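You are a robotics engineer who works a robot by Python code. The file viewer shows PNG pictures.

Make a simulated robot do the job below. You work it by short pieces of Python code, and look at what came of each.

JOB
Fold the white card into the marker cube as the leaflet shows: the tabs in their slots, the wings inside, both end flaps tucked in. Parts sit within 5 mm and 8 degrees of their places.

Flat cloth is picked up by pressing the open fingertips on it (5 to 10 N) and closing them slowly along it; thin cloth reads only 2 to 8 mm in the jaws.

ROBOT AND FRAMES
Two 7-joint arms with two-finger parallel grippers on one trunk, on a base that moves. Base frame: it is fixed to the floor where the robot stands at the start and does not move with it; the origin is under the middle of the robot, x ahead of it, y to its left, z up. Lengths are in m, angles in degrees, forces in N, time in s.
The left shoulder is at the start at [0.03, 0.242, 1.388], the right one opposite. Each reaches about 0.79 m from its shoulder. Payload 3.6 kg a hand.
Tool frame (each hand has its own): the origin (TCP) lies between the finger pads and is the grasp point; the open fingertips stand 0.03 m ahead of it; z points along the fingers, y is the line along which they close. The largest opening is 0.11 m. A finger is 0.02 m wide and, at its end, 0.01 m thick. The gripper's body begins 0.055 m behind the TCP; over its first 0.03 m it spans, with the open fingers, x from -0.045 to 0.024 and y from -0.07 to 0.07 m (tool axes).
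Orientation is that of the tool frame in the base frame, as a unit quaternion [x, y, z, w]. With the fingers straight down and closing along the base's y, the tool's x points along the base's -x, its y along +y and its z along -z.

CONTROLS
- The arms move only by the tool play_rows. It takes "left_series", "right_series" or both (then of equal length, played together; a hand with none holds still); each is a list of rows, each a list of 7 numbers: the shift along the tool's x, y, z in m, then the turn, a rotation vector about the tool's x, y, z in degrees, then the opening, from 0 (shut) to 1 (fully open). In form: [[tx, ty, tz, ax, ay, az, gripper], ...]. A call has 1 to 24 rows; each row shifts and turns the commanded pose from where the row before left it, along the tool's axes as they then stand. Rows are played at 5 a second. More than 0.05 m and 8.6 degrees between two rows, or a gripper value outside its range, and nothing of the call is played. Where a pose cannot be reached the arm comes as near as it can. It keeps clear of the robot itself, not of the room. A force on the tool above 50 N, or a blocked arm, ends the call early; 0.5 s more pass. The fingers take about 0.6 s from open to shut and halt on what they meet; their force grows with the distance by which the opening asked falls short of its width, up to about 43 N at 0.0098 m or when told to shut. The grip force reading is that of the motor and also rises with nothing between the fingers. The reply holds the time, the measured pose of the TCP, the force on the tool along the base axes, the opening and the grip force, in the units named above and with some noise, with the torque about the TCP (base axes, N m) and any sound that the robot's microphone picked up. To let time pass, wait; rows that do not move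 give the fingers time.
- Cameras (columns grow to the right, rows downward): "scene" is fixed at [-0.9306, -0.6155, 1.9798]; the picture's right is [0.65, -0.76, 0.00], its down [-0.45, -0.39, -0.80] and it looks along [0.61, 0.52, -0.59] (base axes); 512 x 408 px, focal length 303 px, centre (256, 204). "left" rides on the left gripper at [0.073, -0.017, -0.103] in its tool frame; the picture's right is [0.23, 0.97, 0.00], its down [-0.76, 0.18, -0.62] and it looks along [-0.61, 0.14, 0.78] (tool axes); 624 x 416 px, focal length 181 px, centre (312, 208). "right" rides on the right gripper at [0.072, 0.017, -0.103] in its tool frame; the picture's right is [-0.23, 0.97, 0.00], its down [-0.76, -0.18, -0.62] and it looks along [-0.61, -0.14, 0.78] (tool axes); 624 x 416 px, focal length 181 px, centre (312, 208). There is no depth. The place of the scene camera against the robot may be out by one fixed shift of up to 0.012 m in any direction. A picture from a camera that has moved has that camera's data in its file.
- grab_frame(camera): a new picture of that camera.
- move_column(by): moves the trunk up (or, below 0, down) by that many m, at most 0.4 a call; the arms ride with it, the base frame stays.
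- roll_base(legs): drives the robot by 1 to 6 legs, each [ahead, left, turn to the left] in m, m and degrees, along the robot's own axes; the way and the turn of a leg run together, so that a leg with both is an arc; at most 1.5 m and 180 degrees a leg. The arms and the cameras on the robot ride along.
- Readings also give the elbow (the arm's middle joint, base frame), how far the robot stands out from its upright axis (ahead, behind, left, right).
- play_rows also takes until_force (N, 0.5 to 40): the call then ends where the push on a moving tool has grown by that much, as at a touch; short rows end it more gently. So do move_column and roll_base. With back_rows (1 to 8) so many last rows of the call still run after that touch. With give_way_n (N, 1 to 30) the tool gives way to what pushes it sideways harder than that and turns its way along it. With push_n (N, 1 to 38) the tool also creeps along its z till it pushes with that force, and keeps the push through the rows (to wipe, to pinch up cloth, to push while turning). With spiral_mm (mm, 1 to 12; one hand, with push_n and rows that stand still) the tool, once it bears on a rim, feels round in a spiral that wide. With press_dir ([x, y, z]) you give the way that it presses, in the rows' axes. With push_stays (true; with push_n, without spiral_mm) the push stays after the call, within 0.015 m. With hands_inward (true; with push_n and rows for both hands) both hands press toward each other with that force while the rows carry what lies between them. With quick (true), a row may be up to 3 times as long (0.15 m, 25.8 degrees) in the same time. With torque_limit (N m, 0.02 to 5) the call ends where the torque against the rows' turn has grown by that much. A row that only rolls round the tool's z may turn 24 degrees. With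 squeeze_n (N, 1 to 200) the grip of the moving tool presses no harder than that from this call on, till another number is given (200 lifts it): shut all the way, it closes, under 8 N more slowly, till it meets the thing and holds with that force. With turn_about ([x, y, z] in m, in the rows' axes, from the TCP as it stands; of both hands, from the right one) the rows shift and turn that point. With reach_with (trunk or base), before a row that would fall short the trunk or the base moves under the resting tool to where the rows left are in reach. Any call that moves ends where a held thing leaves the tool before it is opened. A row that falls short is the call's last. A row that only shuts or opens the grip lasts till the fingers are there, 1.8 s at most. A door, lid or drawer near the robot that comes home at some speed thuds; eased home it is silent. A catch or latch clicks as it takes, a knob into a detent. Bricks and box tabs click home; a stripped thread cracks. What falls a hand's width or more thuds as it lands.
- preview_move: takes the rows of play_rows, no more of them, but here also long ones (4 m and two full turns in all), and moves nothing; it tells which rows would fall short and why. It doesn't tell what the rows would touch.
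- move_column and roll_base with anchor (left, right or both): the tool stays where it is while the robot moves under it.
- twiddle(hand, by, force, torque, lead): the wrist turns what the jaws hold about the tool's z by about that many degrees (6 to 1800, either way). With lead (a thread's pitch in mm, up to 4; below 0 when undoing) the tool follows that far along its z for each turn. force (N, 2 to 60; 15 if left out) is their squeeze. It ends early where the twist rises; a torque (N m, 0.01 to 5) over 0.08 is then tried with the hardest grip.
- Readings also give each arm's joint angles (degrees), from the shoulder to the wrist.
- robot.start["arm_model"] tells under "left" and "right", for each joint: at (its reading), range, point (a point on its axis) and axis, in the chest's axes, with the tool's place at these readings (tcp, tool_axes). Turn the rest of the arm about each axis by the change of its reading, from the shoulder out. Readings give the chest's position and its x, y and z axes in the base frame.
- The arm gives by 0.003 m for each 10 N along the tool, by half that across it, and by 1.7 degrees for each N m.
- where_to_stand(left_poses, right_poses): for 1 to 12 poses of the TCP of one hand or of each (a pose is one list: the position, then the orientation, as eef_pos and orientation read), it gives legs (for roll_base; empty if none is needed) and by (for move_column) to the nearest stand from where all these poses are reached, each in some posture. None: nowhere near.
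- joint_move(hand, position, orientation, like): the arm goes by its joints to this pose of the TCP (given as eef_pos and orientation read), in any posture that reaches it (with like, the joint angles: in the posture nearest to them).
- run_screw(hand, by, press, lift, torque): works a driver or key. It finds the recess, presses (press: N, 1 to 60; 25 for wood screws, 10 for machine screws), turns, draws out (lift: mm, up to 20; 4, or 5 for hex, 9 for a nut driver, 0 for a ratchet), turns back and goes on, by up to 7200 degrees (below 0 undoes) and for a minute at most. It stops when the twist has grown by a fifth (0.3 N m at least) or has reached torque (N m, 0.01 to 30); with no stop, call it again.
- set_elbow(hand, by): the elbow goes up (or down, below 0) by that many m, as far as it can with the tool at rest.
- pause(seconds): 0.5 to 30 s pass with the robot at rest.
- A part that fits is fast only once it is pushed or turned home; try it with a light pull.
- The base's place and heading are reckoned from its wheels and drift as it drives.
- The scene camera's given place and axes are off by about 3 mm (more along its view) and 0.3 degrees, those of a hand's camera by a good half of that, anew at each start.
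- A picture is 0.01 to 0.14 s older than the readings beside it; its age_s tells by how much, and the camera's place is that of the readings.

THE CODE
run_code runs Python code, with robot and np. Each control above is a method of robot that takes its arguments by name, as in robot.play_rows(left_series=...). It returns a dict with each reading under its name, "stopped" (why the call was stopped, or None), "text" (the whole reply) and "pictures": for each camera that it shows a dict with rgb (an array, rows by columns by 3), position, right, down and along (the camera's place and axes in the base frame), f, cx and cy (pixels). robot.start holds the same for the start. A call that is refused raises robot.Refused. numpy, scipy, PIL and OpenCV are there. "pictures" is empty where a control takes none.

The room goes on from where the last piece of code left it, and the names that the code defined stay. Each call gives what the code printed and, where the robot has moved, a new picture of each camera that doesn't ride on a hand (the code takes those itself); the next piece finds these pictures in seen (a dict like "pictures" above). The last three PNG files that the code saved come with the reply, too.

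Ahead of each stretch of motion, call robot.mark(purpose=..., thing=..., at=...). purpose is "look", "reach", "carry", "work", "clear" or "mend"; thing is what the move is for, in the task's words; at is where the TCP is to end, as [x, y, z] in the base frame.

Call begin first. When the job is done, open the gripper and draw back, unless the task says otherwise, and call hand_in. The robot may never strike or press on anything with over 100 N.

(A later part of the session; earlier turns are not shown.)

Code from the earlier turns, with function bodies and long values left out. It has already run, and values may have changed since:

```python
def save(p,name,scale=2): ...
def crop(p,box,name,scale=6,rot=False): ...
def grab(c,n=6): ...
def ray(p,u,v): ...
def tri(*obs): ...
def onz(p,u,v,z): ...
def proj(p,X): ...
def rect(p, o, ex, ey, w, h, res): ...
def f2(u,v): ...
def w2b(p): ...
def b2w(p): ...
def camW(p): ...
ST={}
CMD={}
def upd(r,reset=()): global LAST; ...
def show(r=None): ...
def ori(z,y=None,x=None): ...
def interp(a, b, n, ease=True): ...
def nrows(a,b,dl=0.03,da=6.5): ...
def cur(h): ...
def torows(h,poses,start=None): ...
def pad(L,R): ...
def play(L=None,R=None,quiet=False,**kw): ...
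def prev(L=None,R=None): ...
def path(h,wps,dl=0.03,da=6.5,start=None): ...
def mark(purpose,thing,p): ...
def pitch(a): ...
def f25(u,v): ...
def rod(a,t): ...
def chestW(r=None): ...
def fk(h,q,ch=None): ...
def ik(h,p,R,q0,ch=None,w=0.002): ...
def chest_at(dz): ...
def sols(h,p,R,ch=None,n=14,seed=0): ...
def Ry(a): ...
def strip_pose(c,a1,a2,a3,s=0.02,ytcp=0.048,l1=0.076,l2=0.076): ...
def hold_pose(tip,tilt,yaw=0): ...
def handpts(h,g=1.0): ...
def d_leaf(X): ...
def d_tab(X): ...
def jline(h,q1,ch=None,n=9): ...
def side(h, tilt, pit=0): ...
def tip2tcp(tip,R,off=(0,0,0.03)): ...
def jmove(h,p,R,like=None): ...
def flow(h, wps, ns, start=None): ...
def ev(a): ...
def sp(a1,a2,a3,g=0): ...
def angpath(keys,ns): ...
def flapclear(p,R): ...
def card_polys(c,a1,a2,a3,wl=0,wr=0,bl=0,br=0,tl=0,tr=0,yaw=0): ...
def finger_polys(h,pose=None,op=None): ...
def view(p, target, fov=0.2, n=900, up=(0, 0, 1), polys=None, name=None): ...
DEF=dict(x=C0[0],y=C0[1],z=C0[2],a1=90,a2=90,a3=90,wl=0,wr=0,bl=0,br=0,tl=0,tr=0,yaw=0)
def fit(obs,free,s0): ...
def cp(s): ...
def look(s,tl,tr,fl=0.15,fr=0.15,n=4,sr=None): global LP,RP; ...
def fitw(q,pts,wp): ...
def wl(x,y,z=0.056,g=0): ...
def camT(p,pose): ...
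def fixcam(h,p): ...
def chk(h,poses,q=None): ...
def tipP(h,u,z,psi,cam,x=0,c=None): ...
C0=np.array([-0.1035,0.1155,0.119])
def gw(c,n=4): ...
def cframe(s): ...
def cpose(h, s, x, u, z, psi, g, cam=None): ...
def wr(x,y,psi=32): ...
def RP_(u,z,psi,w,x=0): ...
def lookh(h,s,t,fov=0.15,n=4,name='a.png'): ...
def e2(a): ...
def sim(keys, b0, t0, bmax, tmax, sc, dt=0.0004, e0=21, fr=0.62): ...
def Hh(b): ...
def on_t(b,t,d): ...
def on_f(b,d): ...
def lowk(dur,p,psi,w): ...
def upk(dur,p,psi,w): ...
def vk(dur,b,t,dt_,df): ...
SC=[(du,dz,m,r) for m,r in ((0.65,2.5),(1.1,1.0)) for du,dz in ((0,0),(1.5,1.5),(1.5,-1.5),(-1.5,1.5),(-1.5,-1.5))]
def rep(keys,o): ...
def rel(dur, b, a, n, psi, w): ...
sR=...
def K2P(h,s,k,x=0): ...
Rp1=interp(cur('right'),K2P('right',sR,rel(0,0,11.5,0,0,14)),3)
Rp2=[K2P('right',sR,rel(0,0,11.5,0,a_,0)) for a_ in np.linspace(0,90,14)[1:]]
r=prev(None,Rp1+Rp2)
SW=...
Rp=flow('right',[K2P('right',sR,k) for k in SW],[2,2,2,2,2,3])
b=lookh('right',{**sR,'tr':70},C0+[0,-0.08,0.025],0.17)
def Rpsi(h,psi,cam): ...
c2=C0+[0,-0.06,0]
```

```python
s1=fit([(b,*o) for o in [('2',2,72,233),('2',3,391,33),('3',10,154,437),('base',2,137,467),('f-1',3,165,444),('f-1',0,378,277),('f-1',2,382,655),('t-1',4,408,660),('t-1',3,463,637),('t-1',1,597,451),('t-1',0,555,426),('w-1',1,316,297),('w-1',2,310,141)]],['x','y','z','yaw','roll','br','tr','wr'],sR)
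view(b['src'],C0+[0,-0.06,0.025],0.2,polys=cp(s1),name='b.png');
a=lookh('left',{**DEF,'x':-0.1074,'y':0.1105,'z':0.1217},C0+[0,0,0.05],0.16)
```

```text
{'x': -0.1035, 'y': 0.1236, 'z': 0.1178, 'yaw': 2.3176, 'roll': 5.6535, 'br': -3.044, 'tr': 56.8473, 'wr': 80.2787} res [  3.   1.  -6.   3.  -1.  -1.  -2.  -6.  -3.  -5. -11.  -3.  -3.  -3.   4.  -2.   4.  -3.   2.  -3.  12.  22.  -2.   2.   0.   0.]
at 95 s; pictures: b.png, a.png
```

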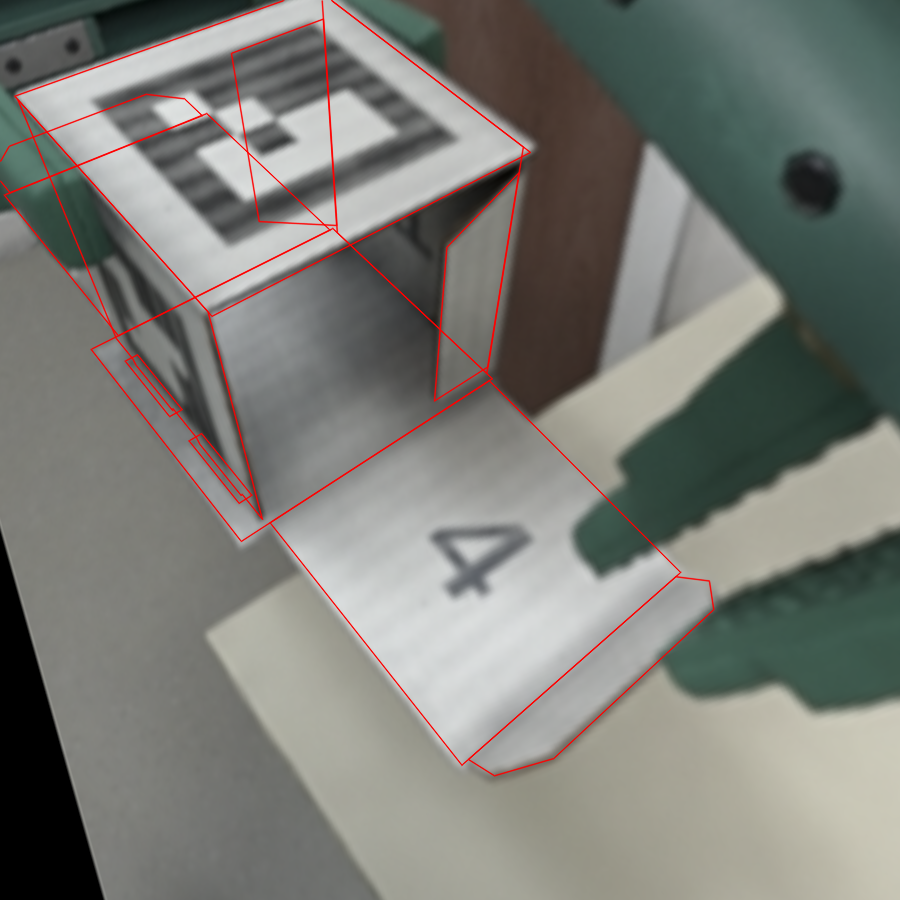

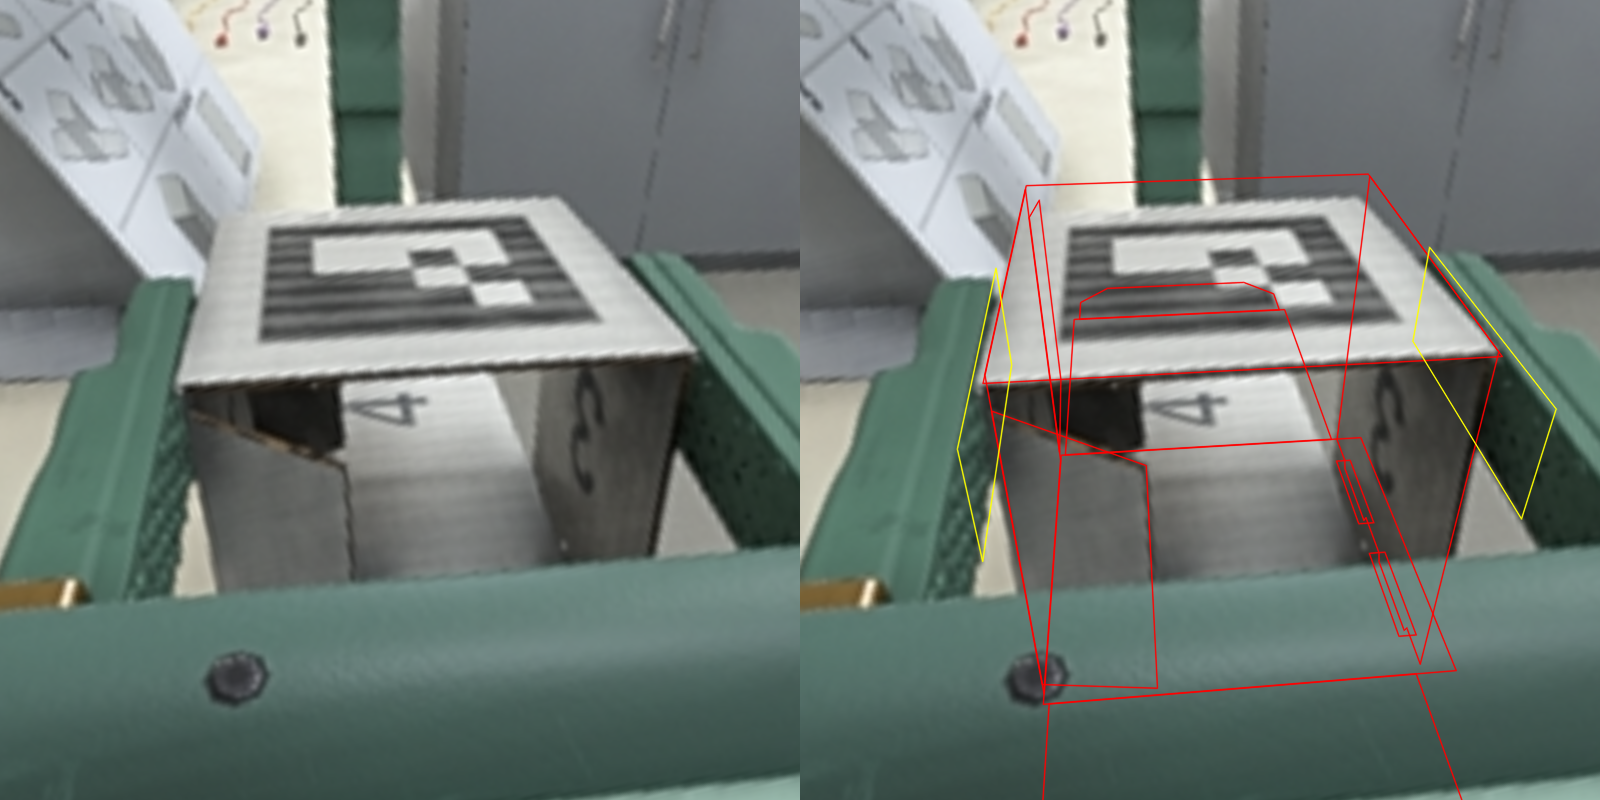

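```python
s1.update(yaw=1.3,roll=5.0)
g1=cpose('right',s1,0,0.012,0.0865,25,1.0,'down')
Rp=interp(cur('right'),g1,14,False)
Rp=[(p,R,0.13+0.87*np.clip((i-6)/5,0,1)) for i,(p,R,g_) in enumerate(Rp)]
r=prev(None,Rp)
if 'every row' in r['text']:
    mark("reach","card sleeve",g1[0]);play(None,Rp)
    b=lookh('right',s1,C0+[0,0,0.05],0.17)
```

```text
every row is in reach
t 97.8 stopped: None
left p [-0.1074  0.1458  0.1902] z [ 0.029 -1.     0.002] y [-1.    -0.029 -0.002] F [-0.7  0.6  0. ] open 0.0776 11.4 err [-0.001   0.0005  0.0021] 0.4
    q [31.4, 63.3, -35.7, 123.3, -44.7, 50.8, -99.2] elbow [-0.333  0.522  0.191]
right p [-0.1009  0.0368  0.2095] z [-0.016  0.941 -0.337] y [-1.    -0.018 -0.004] F [-0.1 -0.2  1. ] open 0.1101 0.1 err [ 0.0006 -0.0006 -0.0003] 0.5
    q [74.4, 41.2, -70.7, 126.2, 102.2, -39.0, -9.4] elbow [-0.174 -0.418  0.22 ]
  ! right joints allow a turn about the tool's z of: [240.0, -170.0]
at 98 s; pictures: scene, a.png
```

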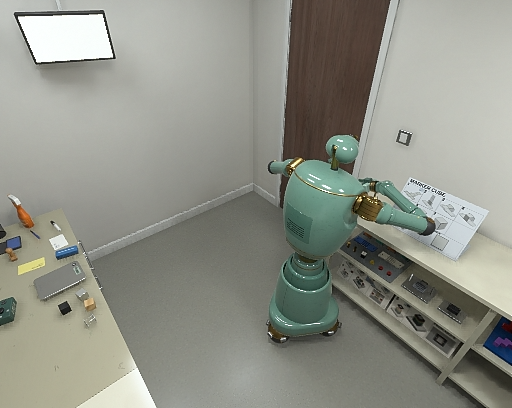

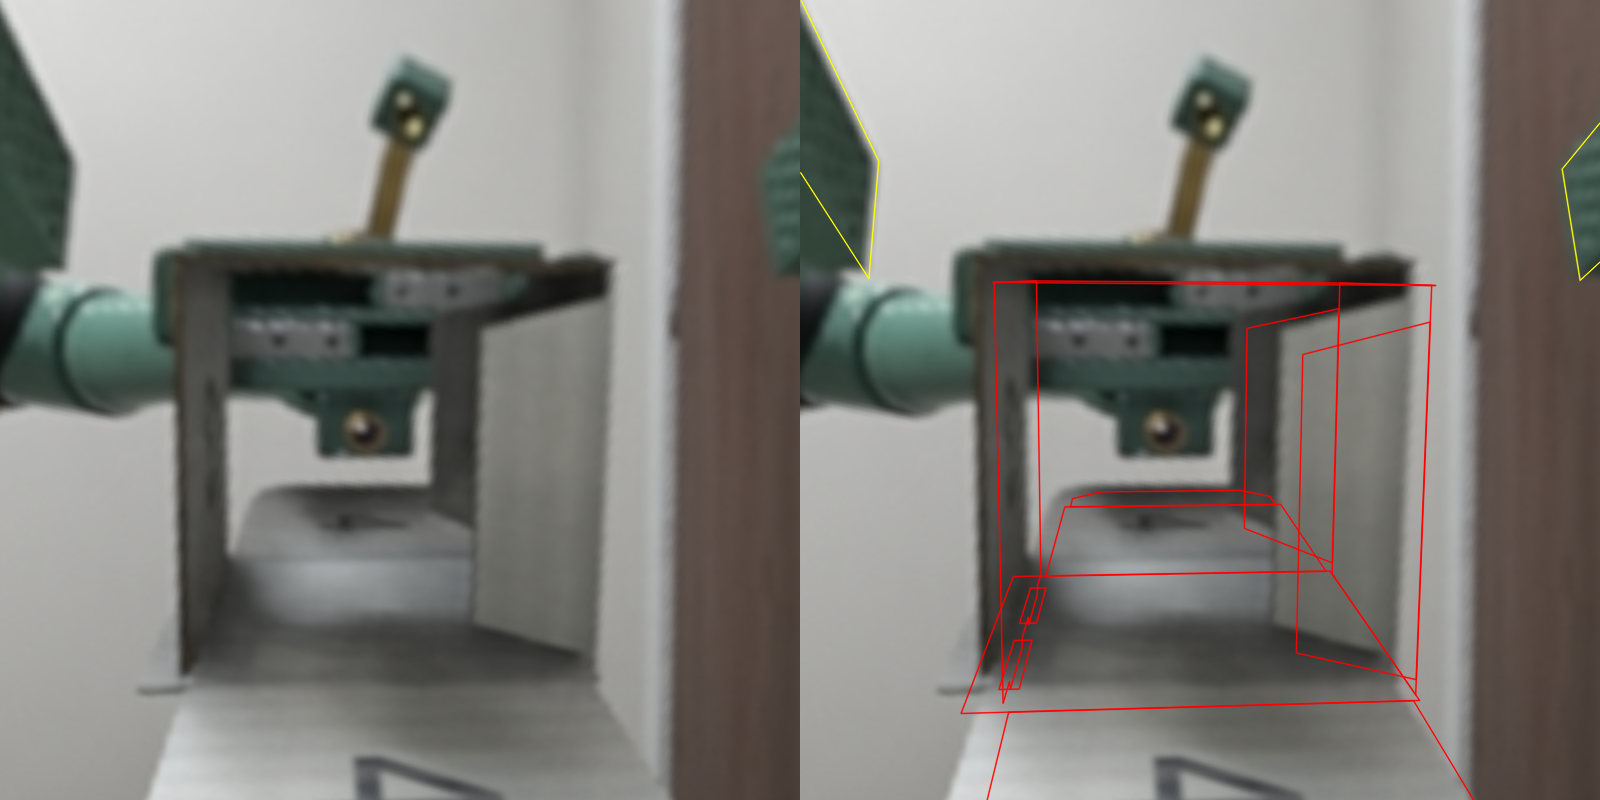

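```python
s2=fit([(b,*o) for o in [('2',2,176,257),('2',3,613,262),('3',10,185,677),('base',2,139,688),('base',3,597,679),('3',1,229,556),('w-1',1,474,623),('w-1',2,480,331),('t1',3,282,487)]],['x','y','z','yaw','roll','pit'],s1)
s2.update(pit=0,yaw=(s2['yaw']+1.6)/2)
g2=cpose('right',s2,0,-0.030,0.0665,25,0.86,'down')
Rp=interp(cur('right'),g2,5)
mark("reach","card sleeve",g2[0]);play(None,Rp,quiet=True)
b=lookh('right',s2,C0+[0,0,0.05],0.15)
a=lookh('left',{**DEF,'x':-0.1074,'y':0.1165,'z':0.119,'roll':4},C0+[0,0,0.06],0.14,name='b.png')
```

```text
{'x': -0.1075, 'y': 0.1253, 'z': 0.1215, 'yaw': 1.9135, 'roll': 4.2722, 'pit': 0.3262} res [-0. -0. -1.  1. -2. -0.  2. -1. -0. -4. -5.  4.  1.  4.  1. -1.  4. -2.]
at 99 s; pictures: scene, a.png, b.png
```

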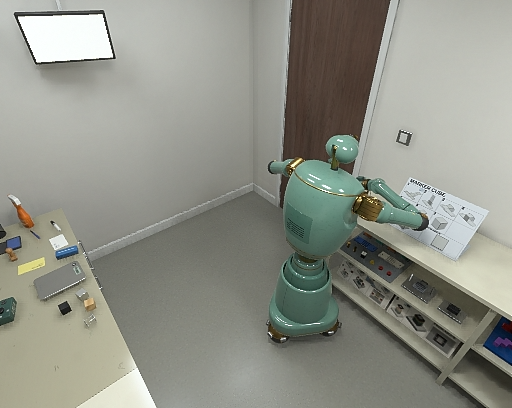

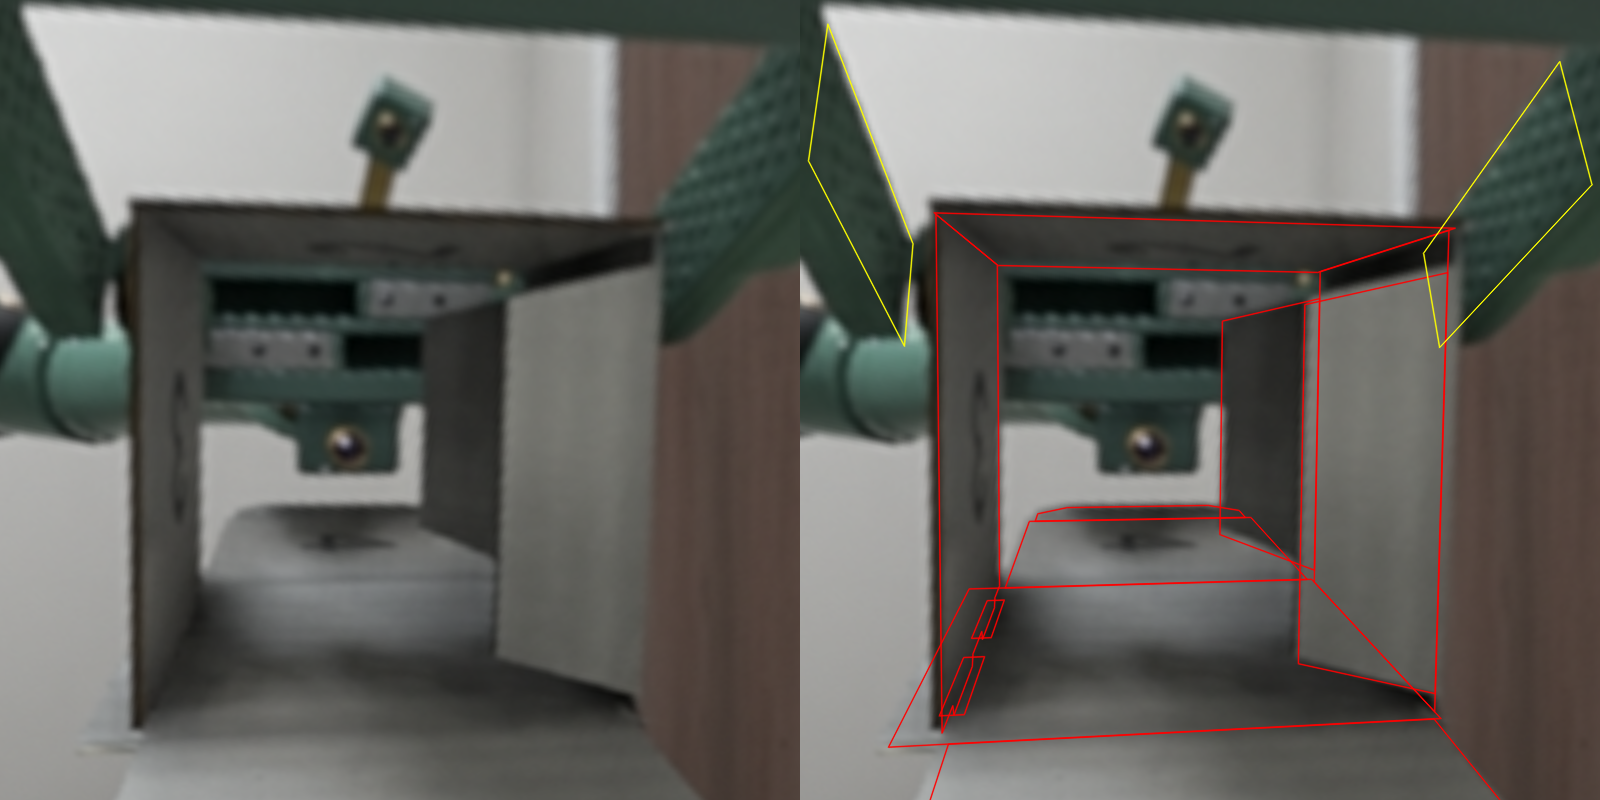

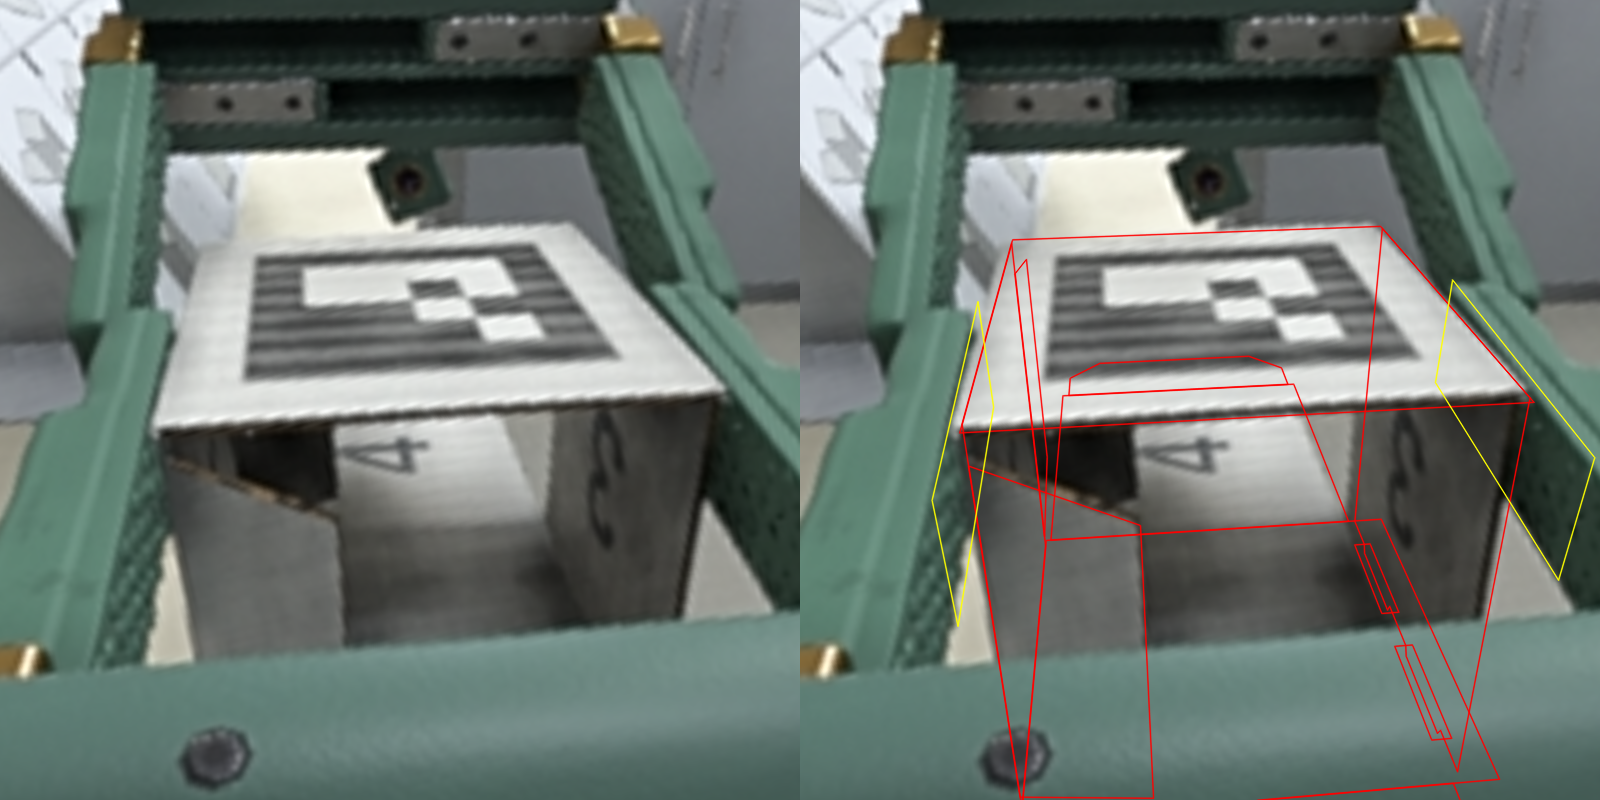

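```python
def fingerbox(h):
    p,R=ST[h];o=LAST[h+'_opening']/2;P={}
    for s_ in (1,-1):
        for x in (.0092,-.0092):
            P[h+str((s_,x))]=p+R.apply([[x,s_*o,-0.03],[x,s_*o,.03],[x,s_*(o+.0095),.03],[x,s_*(o+.0095),.012],[x,s_*(o+.014),.012],[x,s_*(o+.015),-.03]])
    return P
q=view(a['src'],C0+[0,0,0.08],0.15,n=1300,polys={**fingerbox('right'),**{'x'+k:v for k,v in fingerbox('left').items()}},name='a.png')
fit([(b,*o) for o in [('2',2,133,206),('2',3,664,222),('3',10,139,727),('base',2,78,750),('base',3,643,712),('3',1,200,578),('w-1',1,497,655),('w-1',2,503,299)]],['x','y','z','yaw','roll','pit'],s2)
print(ST['right'][0]+ST['right'][1].apply([-0.0092,0,0.03]),ST['left'][0]+ST['left'][1].apply([0,0,0.03]),a['src']['given']-a['src']['position'],b['src']['given']-b['src']['position'])
```

```text
{'x': -0.1078, 'y': 0.1243, 'z': 0.1228, 'yaw': 1.7916, 'roll': 5.0179, 'pit': 0.0519} res [-3. -2. -5. -1. -0.  2.  7. -6. -2.  3. -3.  1.  1.  6.  3. -1.]
[-0.1077  0.1139  0.1964] [-0.1068  0.1157  0.1902] [-0.0005  0.0038  0.0002] [-0.0001 -0.002  -0.0025]
at 99 s; pictures: a.png
```

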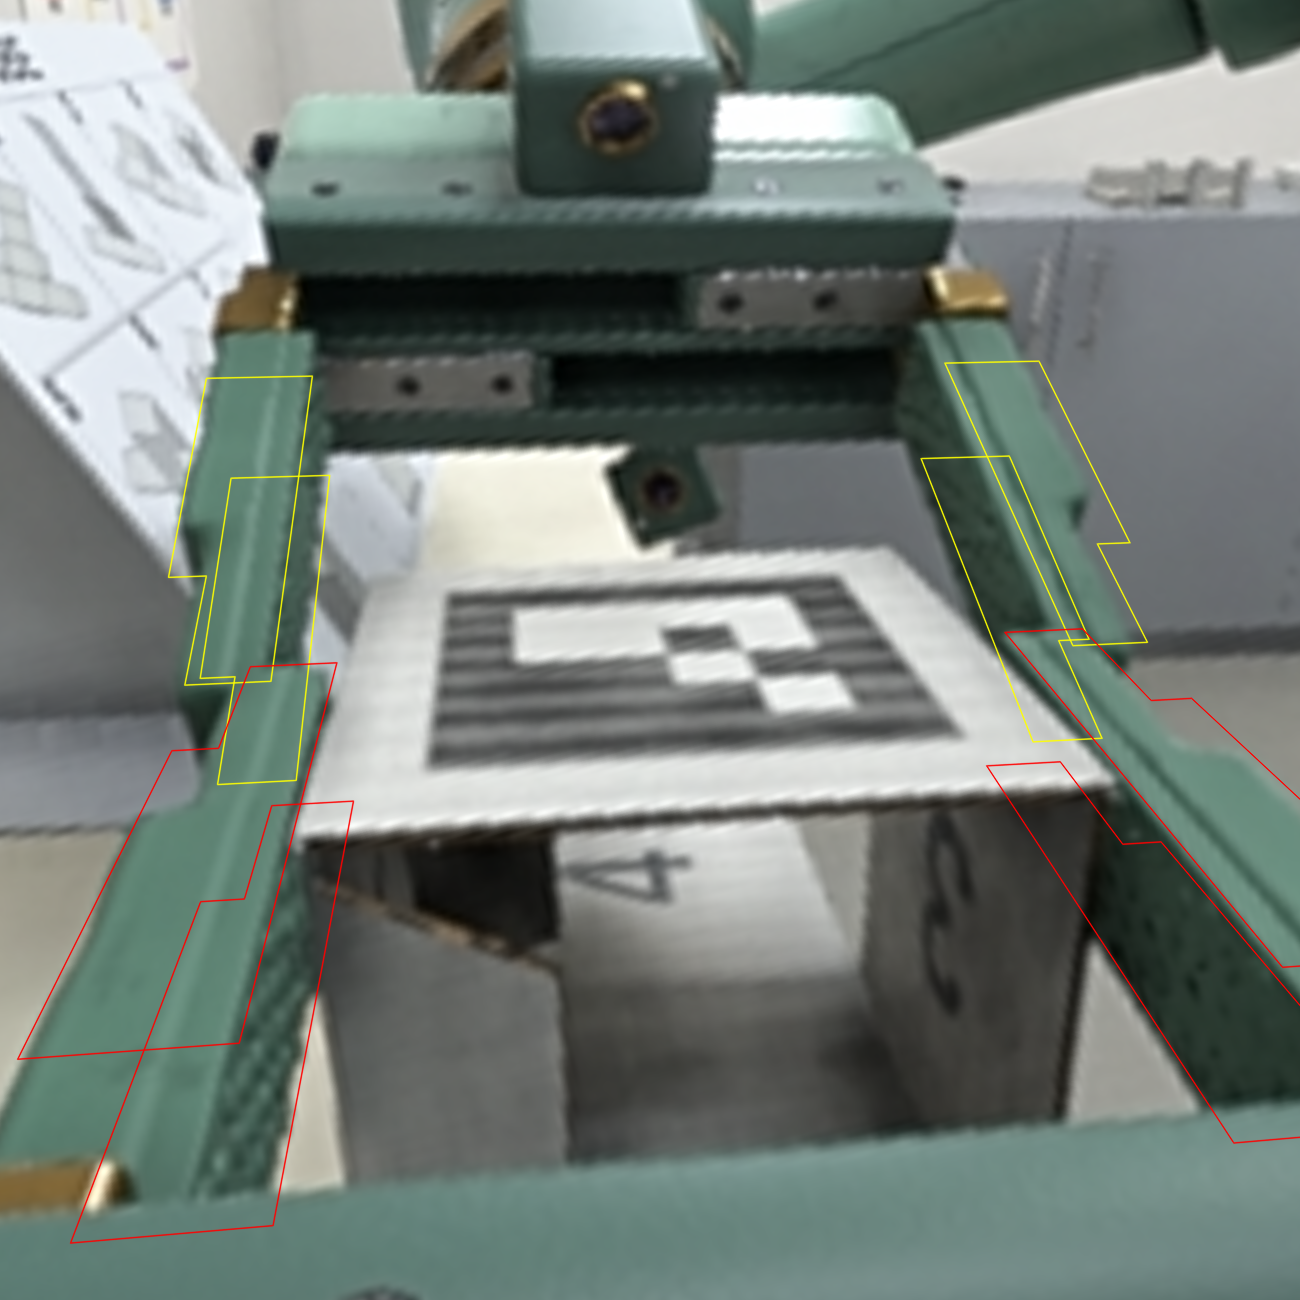

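```python
p,R,_=cur('right')
play(None,[(p+[0,-0.0015,0.0005],R,0)],squeeze_n=24)
assert 0.074<LAST['right_opening']<0.081
p,R,_=cur('left')
mark("clear","card sleeve",p+[0,0.06,0])
play([(p,R,0.86),(p+[0,0.004,0],R,0.86),(p+[0,0.025,0.002],R,0.86),(p+[0,0.05,0.004],R,0.86)],quiet=True)
def moved(h,sa,sb,g=0):
    ca,Qa=cframe(sa);cb,Qb=cframe(sb);D=Qb*Qa.inv();p,R,_=cur(h)
    return (cb+D.apply(p-ca),D*R,g)
s2.update(y=0.1245,z=0.1226,roll=4.6)
s3={**s2,'y':0.09,'roll':0,'yaw':0}
sL={**s3,'y':0.082,'z':0.119}
def LP_(u,z,psi,w,x=0): return cpose('left',sL,x,u,z,psi,w/0.11)
e_=LP_(0.112,0,0,0.02);m_=interp(cur('left'),e_,14,False)
Lp=flow('left',[(LP_(0.07,0.055,0,0)[0],m_[4][1],0.4),(LP_(0.112,0.02,0,0)[0],m_[10][1],e_[2]),e_],[5,6,3])
Rp=interp(cur('right'),moved('right',s2,s3),7)
r=prev(Lp,Rp)
if 'every row' in r['text']:
    mark("reach","left tongue",e_[0]);play(Lp,Rp)
    C0=np.array([sL['x'],sL['y'],sL['z']])
    a=lookh('left',sL,C0+[0,0.08,0.03],0.16)
```

```text
t 99.9 stopped: None
left p [-0.1074  0.1458  0.1902] z [ 0.028 -1.     0.001] y [-1.    -0.028  0.001] F [ 0.6  0.3 -0.5] open 0.0776 11.3 err [-0.001   0.0005  0.0021] 0.3
    q [31.3, 63.3, -35.7, 123.3, -44.7, 50.8, -99.2] elbow [-0.333  0.522  0.191]
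right p [-0.1047  0.0815  0.1981] z [-0.026  0.936 -0.351] y [-1.    -0.029 -0.006] F [0.8 0.1 0.3] open 0.0797 0.7 err [ 0.0016 -0.0007 -0.0002] 0.4
    q [75.1, 32.7, -73.9, 123.0, 91.7, -39.1, -0.8] elbow [-0.151 -0.377  0.212]
  ! right joints allow a turn about the tool's z of: [170.0, -170.0]
every row is in reach
t 104.8 stopped: None
left p [-0.109   0.2645  0.1226] z [ 0.005 -1.     0.003] y [0.003 0.003 1.   ] F [-1.5 -1.2  0. ] open 0.045 0.1 err [-0.0015  0.0018  0.0036] 0.4
    q [28.5, 74.2, -44.0, 103.8, -34.3, 77.7, -44.9] elbow [-0.362  0.547  0.234]
right p [-0.1073  0.0542  0.2017] z [ 0.004  0.907 -0.422] y [-1.     0.001 -0.008] F [ 0.1  0.2 -1.4] open 0.0774 20.3 err [0.0002 0.0004 0.0002] 0.6
    q [78.1, 37.5, -74.2, 127.0, 92.7, -42.9, 4.1] elbow [-0.157 -0.401  0.232]
  ! left joints allow a turn about the tool's z of: [140.0, -220.0]
  ! right joints allow a turn about the tool's z of: [160.0, -170.0]
at 105 s; pictures: scene, a.png
```

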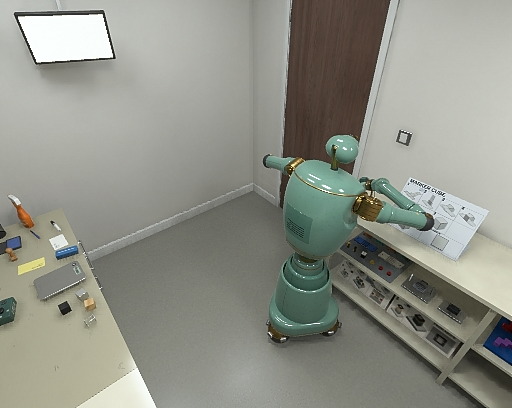

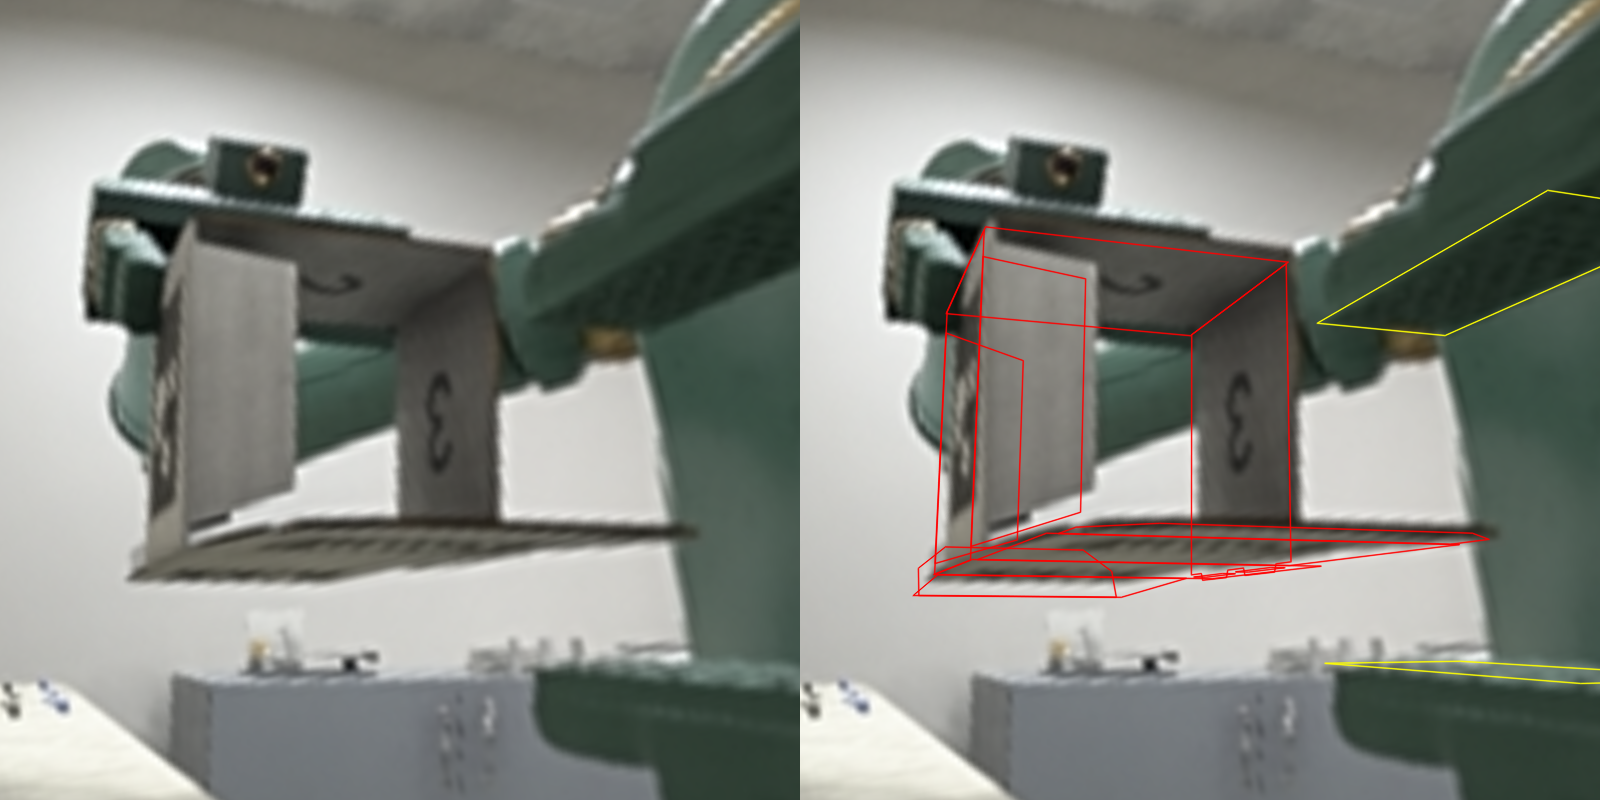

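```python
sLf=fit([(a,*o) for o in [('2',0,193,222),('2',1,494,255),('2',3,158,302),('2',2,397,323),('w1',2,297,265),('w1',1,293,489),('t1',4,696,531),('t1',1,305,522)]],['x','y','z','yaw','roll'],sL)
view(a['src'],C0+[0,0.08,0.03],0.16,polys=cp(sLf),name='a.png')
print(a['src']['given']-a['src']['position'])
b=lookh('right',s3,C0+[0,0,0.05],0.15,name='b.png')
```

```text
{'x': -0.1109, 'y': 0.0769, 'z': 0.1236, 'yaw': 0.8457, 'roll': -1.285} res [ 8. -5.  1. -1. -3. -3. -3. -1.  2.  5. -0.  9. -1.  0. -3. -4.]
[-0.0002  0.0027 -0.0002]
at 106 s; pictures: a.png, b.png
```

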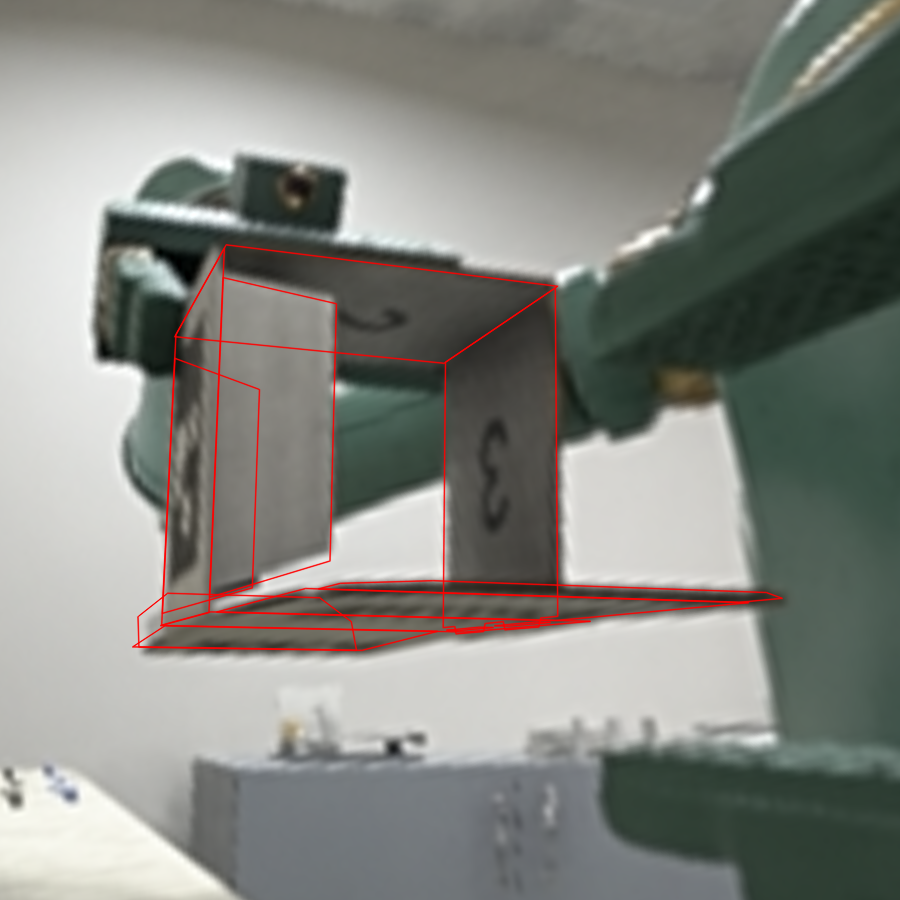

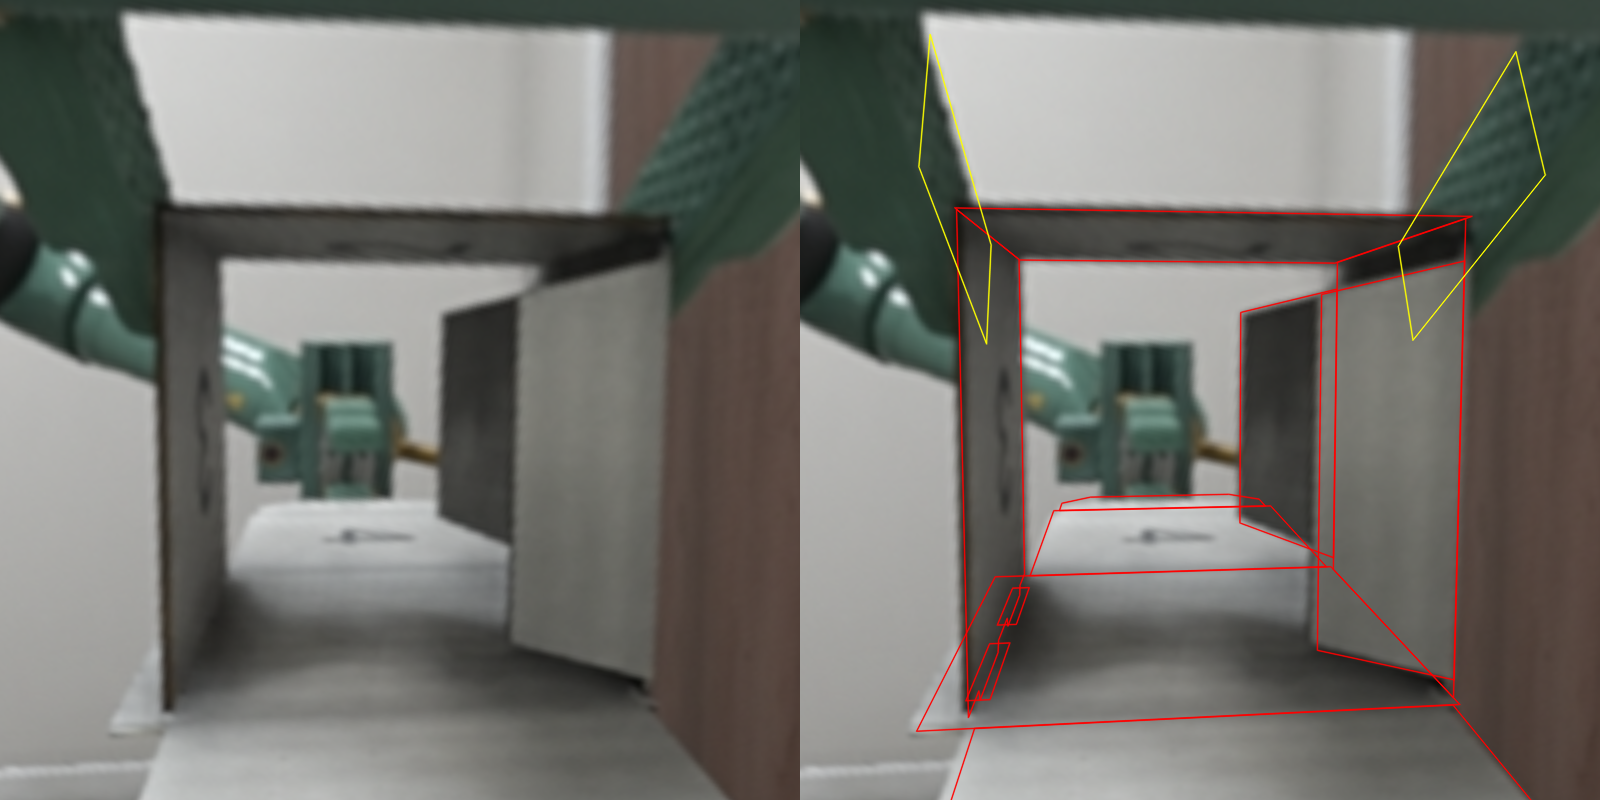

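```python
MNT={'left':np.array([0.0748,-0.0175,-0.1035]),'right':np.array([0.071,0.016,-0.103])}
CMD['left']=(ST['left'][0],CMD['left'][1])
sL={**sLf,'x':-0.1098,'y':0.081,'z':0.1222,'yaw':0.2,'roll':-0.5}
Lp1=interp(cur('left'),K2P('left',sL,rel(0,0,11.5,0,0,14)),3)
Lp2=[K2P('left',sL,rel(0,0,11.5,0,a_,0)) for a_ in np.linspace(0,90,15)[1:]]
r=prev(Lp1+Lp2)
if 'every row' in r['text']:
    mark("reach","left tongue",Lp1[-1][0]);play(Lp1+[(*Lp1[-1][:2],0)],squeeze_n=200)
    a=lookh('left',sL,C0+[0,0.12,0.0],0.11)
```

```text
every row is in reach
t 108.3 stopped: None
left p [-0.1105  0.2346  0.1209] z [ 0.007 -1.     0.012] y [0.004 0.012 1.   ] F [1.2 0.6 0.4] open 0.0006 43.2 err [-0.0002 -0.0011  0.    ] 0.4
    q [28.6, 71.8, -44.3, 107.3, -34.0, 71.6, -41.4] elbow [-0.355  0.54   0.223]
right p [-0.1077  0.054   0.2018] z [ 0.002  0.906 -0.422] y [-1.    -0.    -0.006] F [-1.  -0.9  0. ] open 0.0774 20.8 err [-0.0001  0.0002  0.0003] 0.5
    q [78.2, 37.5, -74.2, 126.9, 93.0, -42.9, 3.9] elbow [-0.156 -0.398  0.23 ]
  ! left joints allow a turn about the tool's z of: [150.0, -220.0]
at 108 s; pictures: scene, a.png
```

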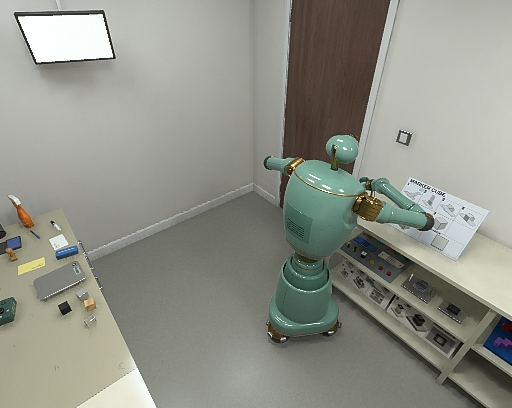

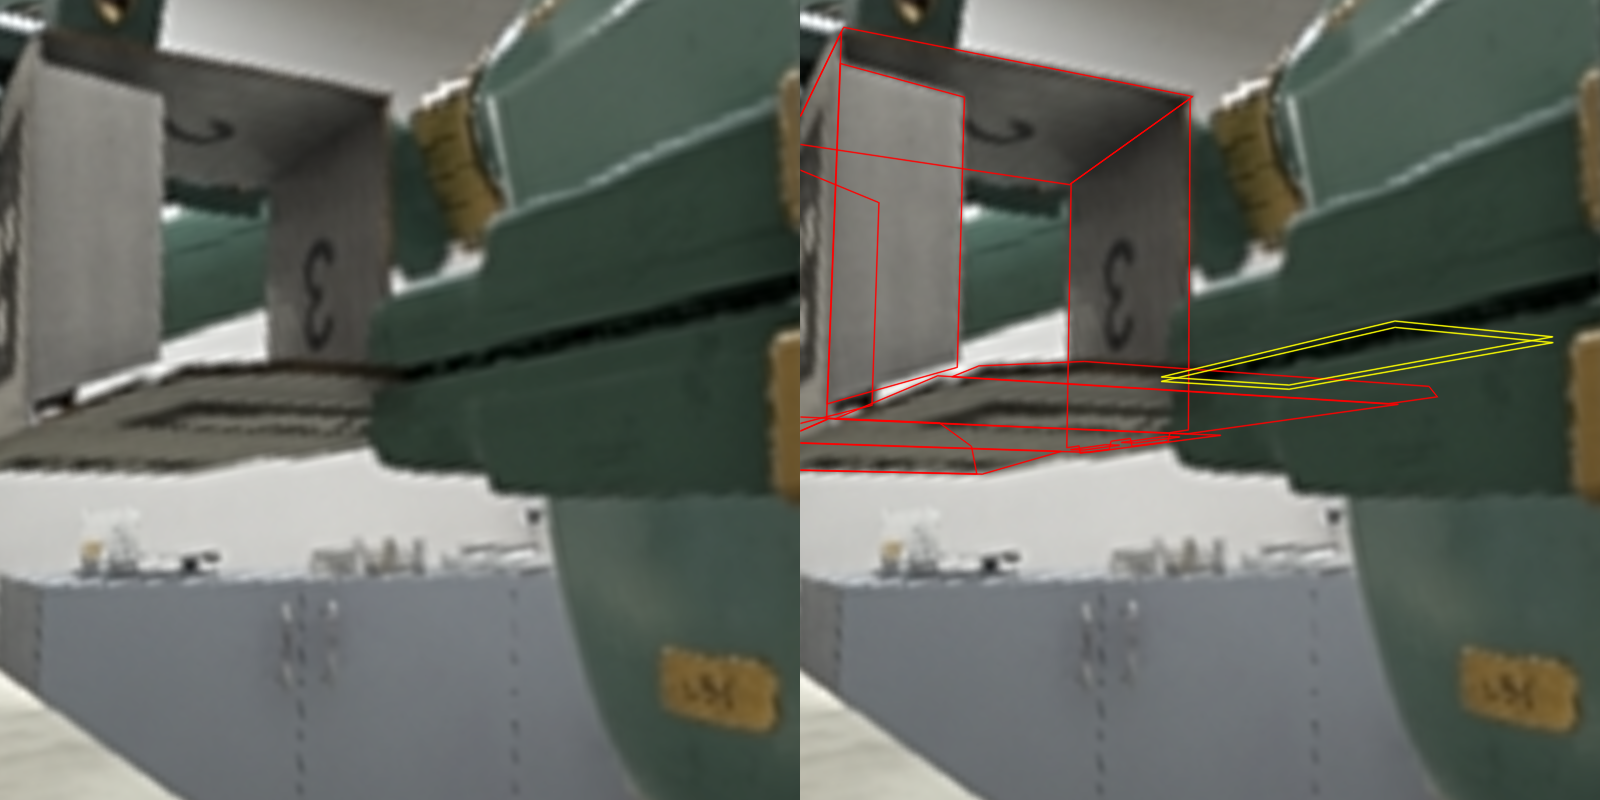

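```python
mark("work","left tongue (fold up)",Lp2[-1][0]);play(Lp2)
a=lookh('left',{**sL,'tl':90},C0+[0,0.08,0.02],0.16)
```

```text
t 111.6 stopped: None
left p [-0.1099  0.1945  0.1644] z [ 0.006  0.001 -1.   ] y [ 0.009 -1.    -0.001] F [-0.3  3.4  0.3] open 0.0006 43.4 err [ 0.0003 -0.      0.0017] 0.7
    q [92.5, 49.2, -74.5, 130.9, -133.1, 125.0, 37.1] elbow [-0.184  0.468  0.298]
right p [-0.1086  0.0523  0.2007] z [ 0.002  0.901 -0.434] y [-1.     0.001 -0.003] F [ 0.  -2.7 -0.1] open 0.0774 20.7 err [-0.001  -0.0015 -0.0008] 0.4
    q [78.6, 37.6, -74.4, 127.1, 93.1, -43.5, 4.7] elbow [-0.16  -0.399  0.232]
  ! left joints allow a turn about the tool's z of: [220.0, -160.0]
at 112 s; pictures: scene, a.png
```

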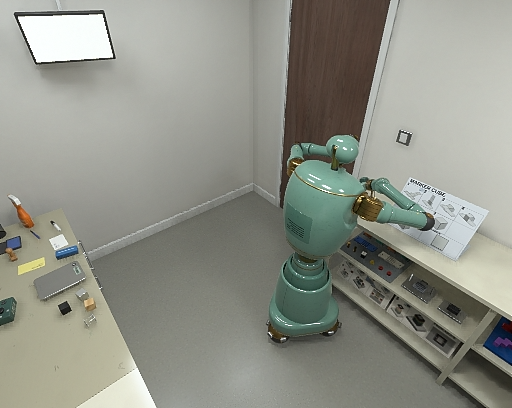

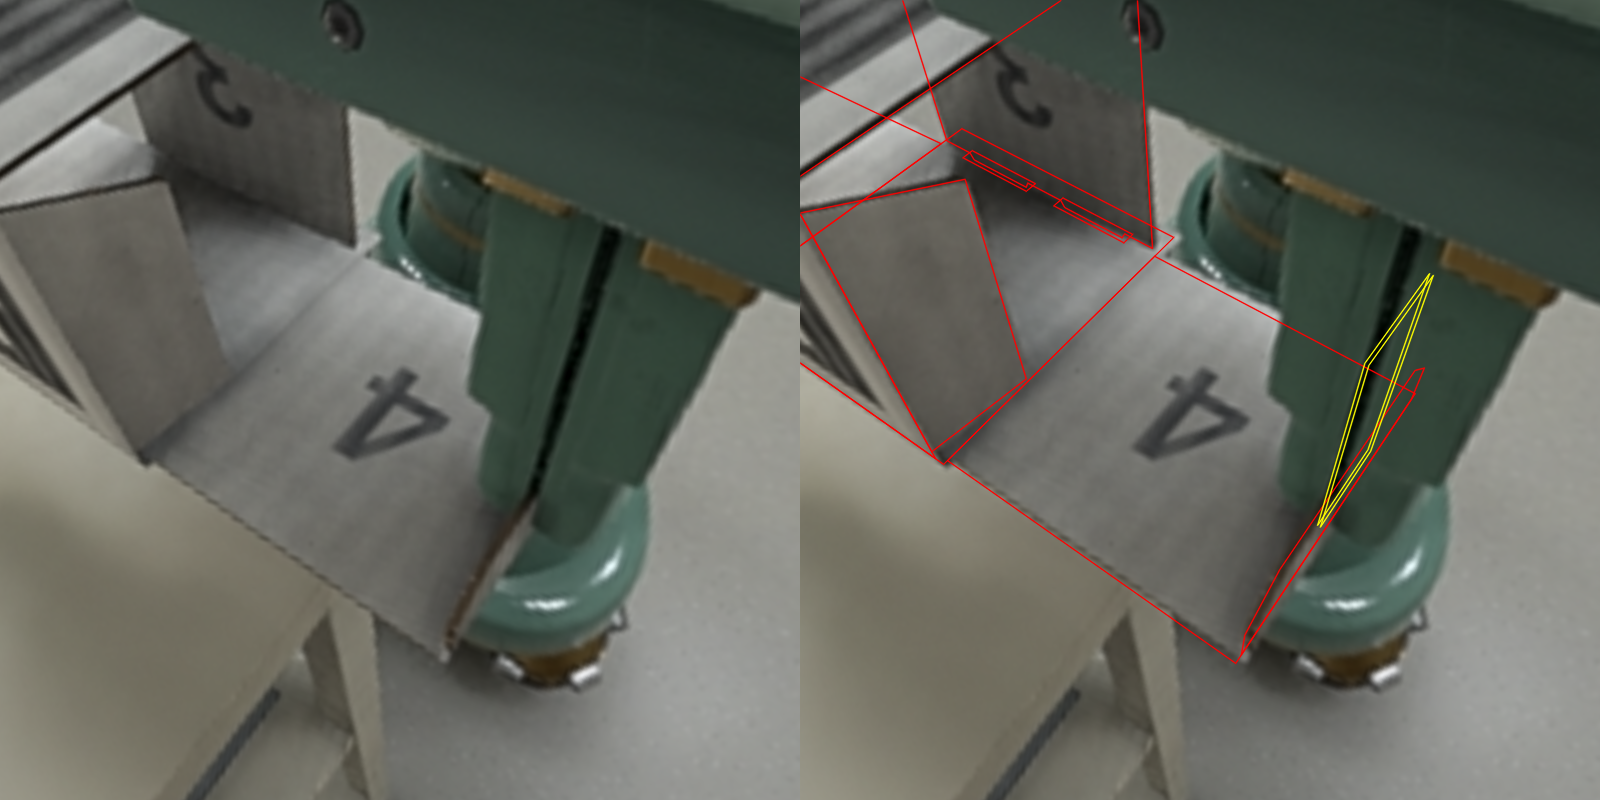

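```python
sL.update(y=0.084)
SW2=[lowk(0,np.array([72,12.]),90,14),lowk(0,np.array([67.5,11.]),90,14),lowk(0,np.array([63.5,9.]),90,14),lowk(0,np.array([63.5,9.]),90,14),lowk(0,np.array([77,14.]),85,14),(0,82,35,70,14),(0,100,29,40,14),(0,102,9,12,14),(0,96,-3,0,14)]
Lp=flow('left',[K2P('left',sL,k) for k in SW2],[2,2,2,2,2,3,4,4,2])
mark("work","left tongue (set the crease)",Lp[6][0]);play(Lp)
a=lookh('left',{**sL,'tl':68},C0+[0,0.09,0.025],0.14)
b=lookh('right',{**s3,'y':0.088,'tl':68},C0+[0,0,0.05],0.15,name='b.png')
```

```text
t 116.5 stopped: None
left p [-0.111   0.2477  0.117 ] z [ 0.012 -1.     0.011] y [-0.003  0.011  1.   ] F [-1.2  1.   0.2] open 0.0137 0.0 err [-0.0006 -0.001  -0.0008] 0.5
    q [32.4, 74.1, -49.9, 105.9, -31.3, 73.5, -45.7] elbow [-0.353  0.545  0.236]
right p [-0.1074  0.0536  0.2003] z [ 0.009  0.906 -0.424] y [-1.     0.008 -0.006] F [ 0.6  0.3 -0.3] open 0.0774 20.6 err [ 0.0002 -0.0002 -0.0012] 0.6
    q [78.3, 37.6, -74.2, 127.4, 91.9, -43.0, 5.4] elbow [-0.158 -0.399  0.232]
  ! left joints allow a turn about the tool's z of: [150.0, -230.0]
at 116 s; pictures: scene, a.png, b.png
```

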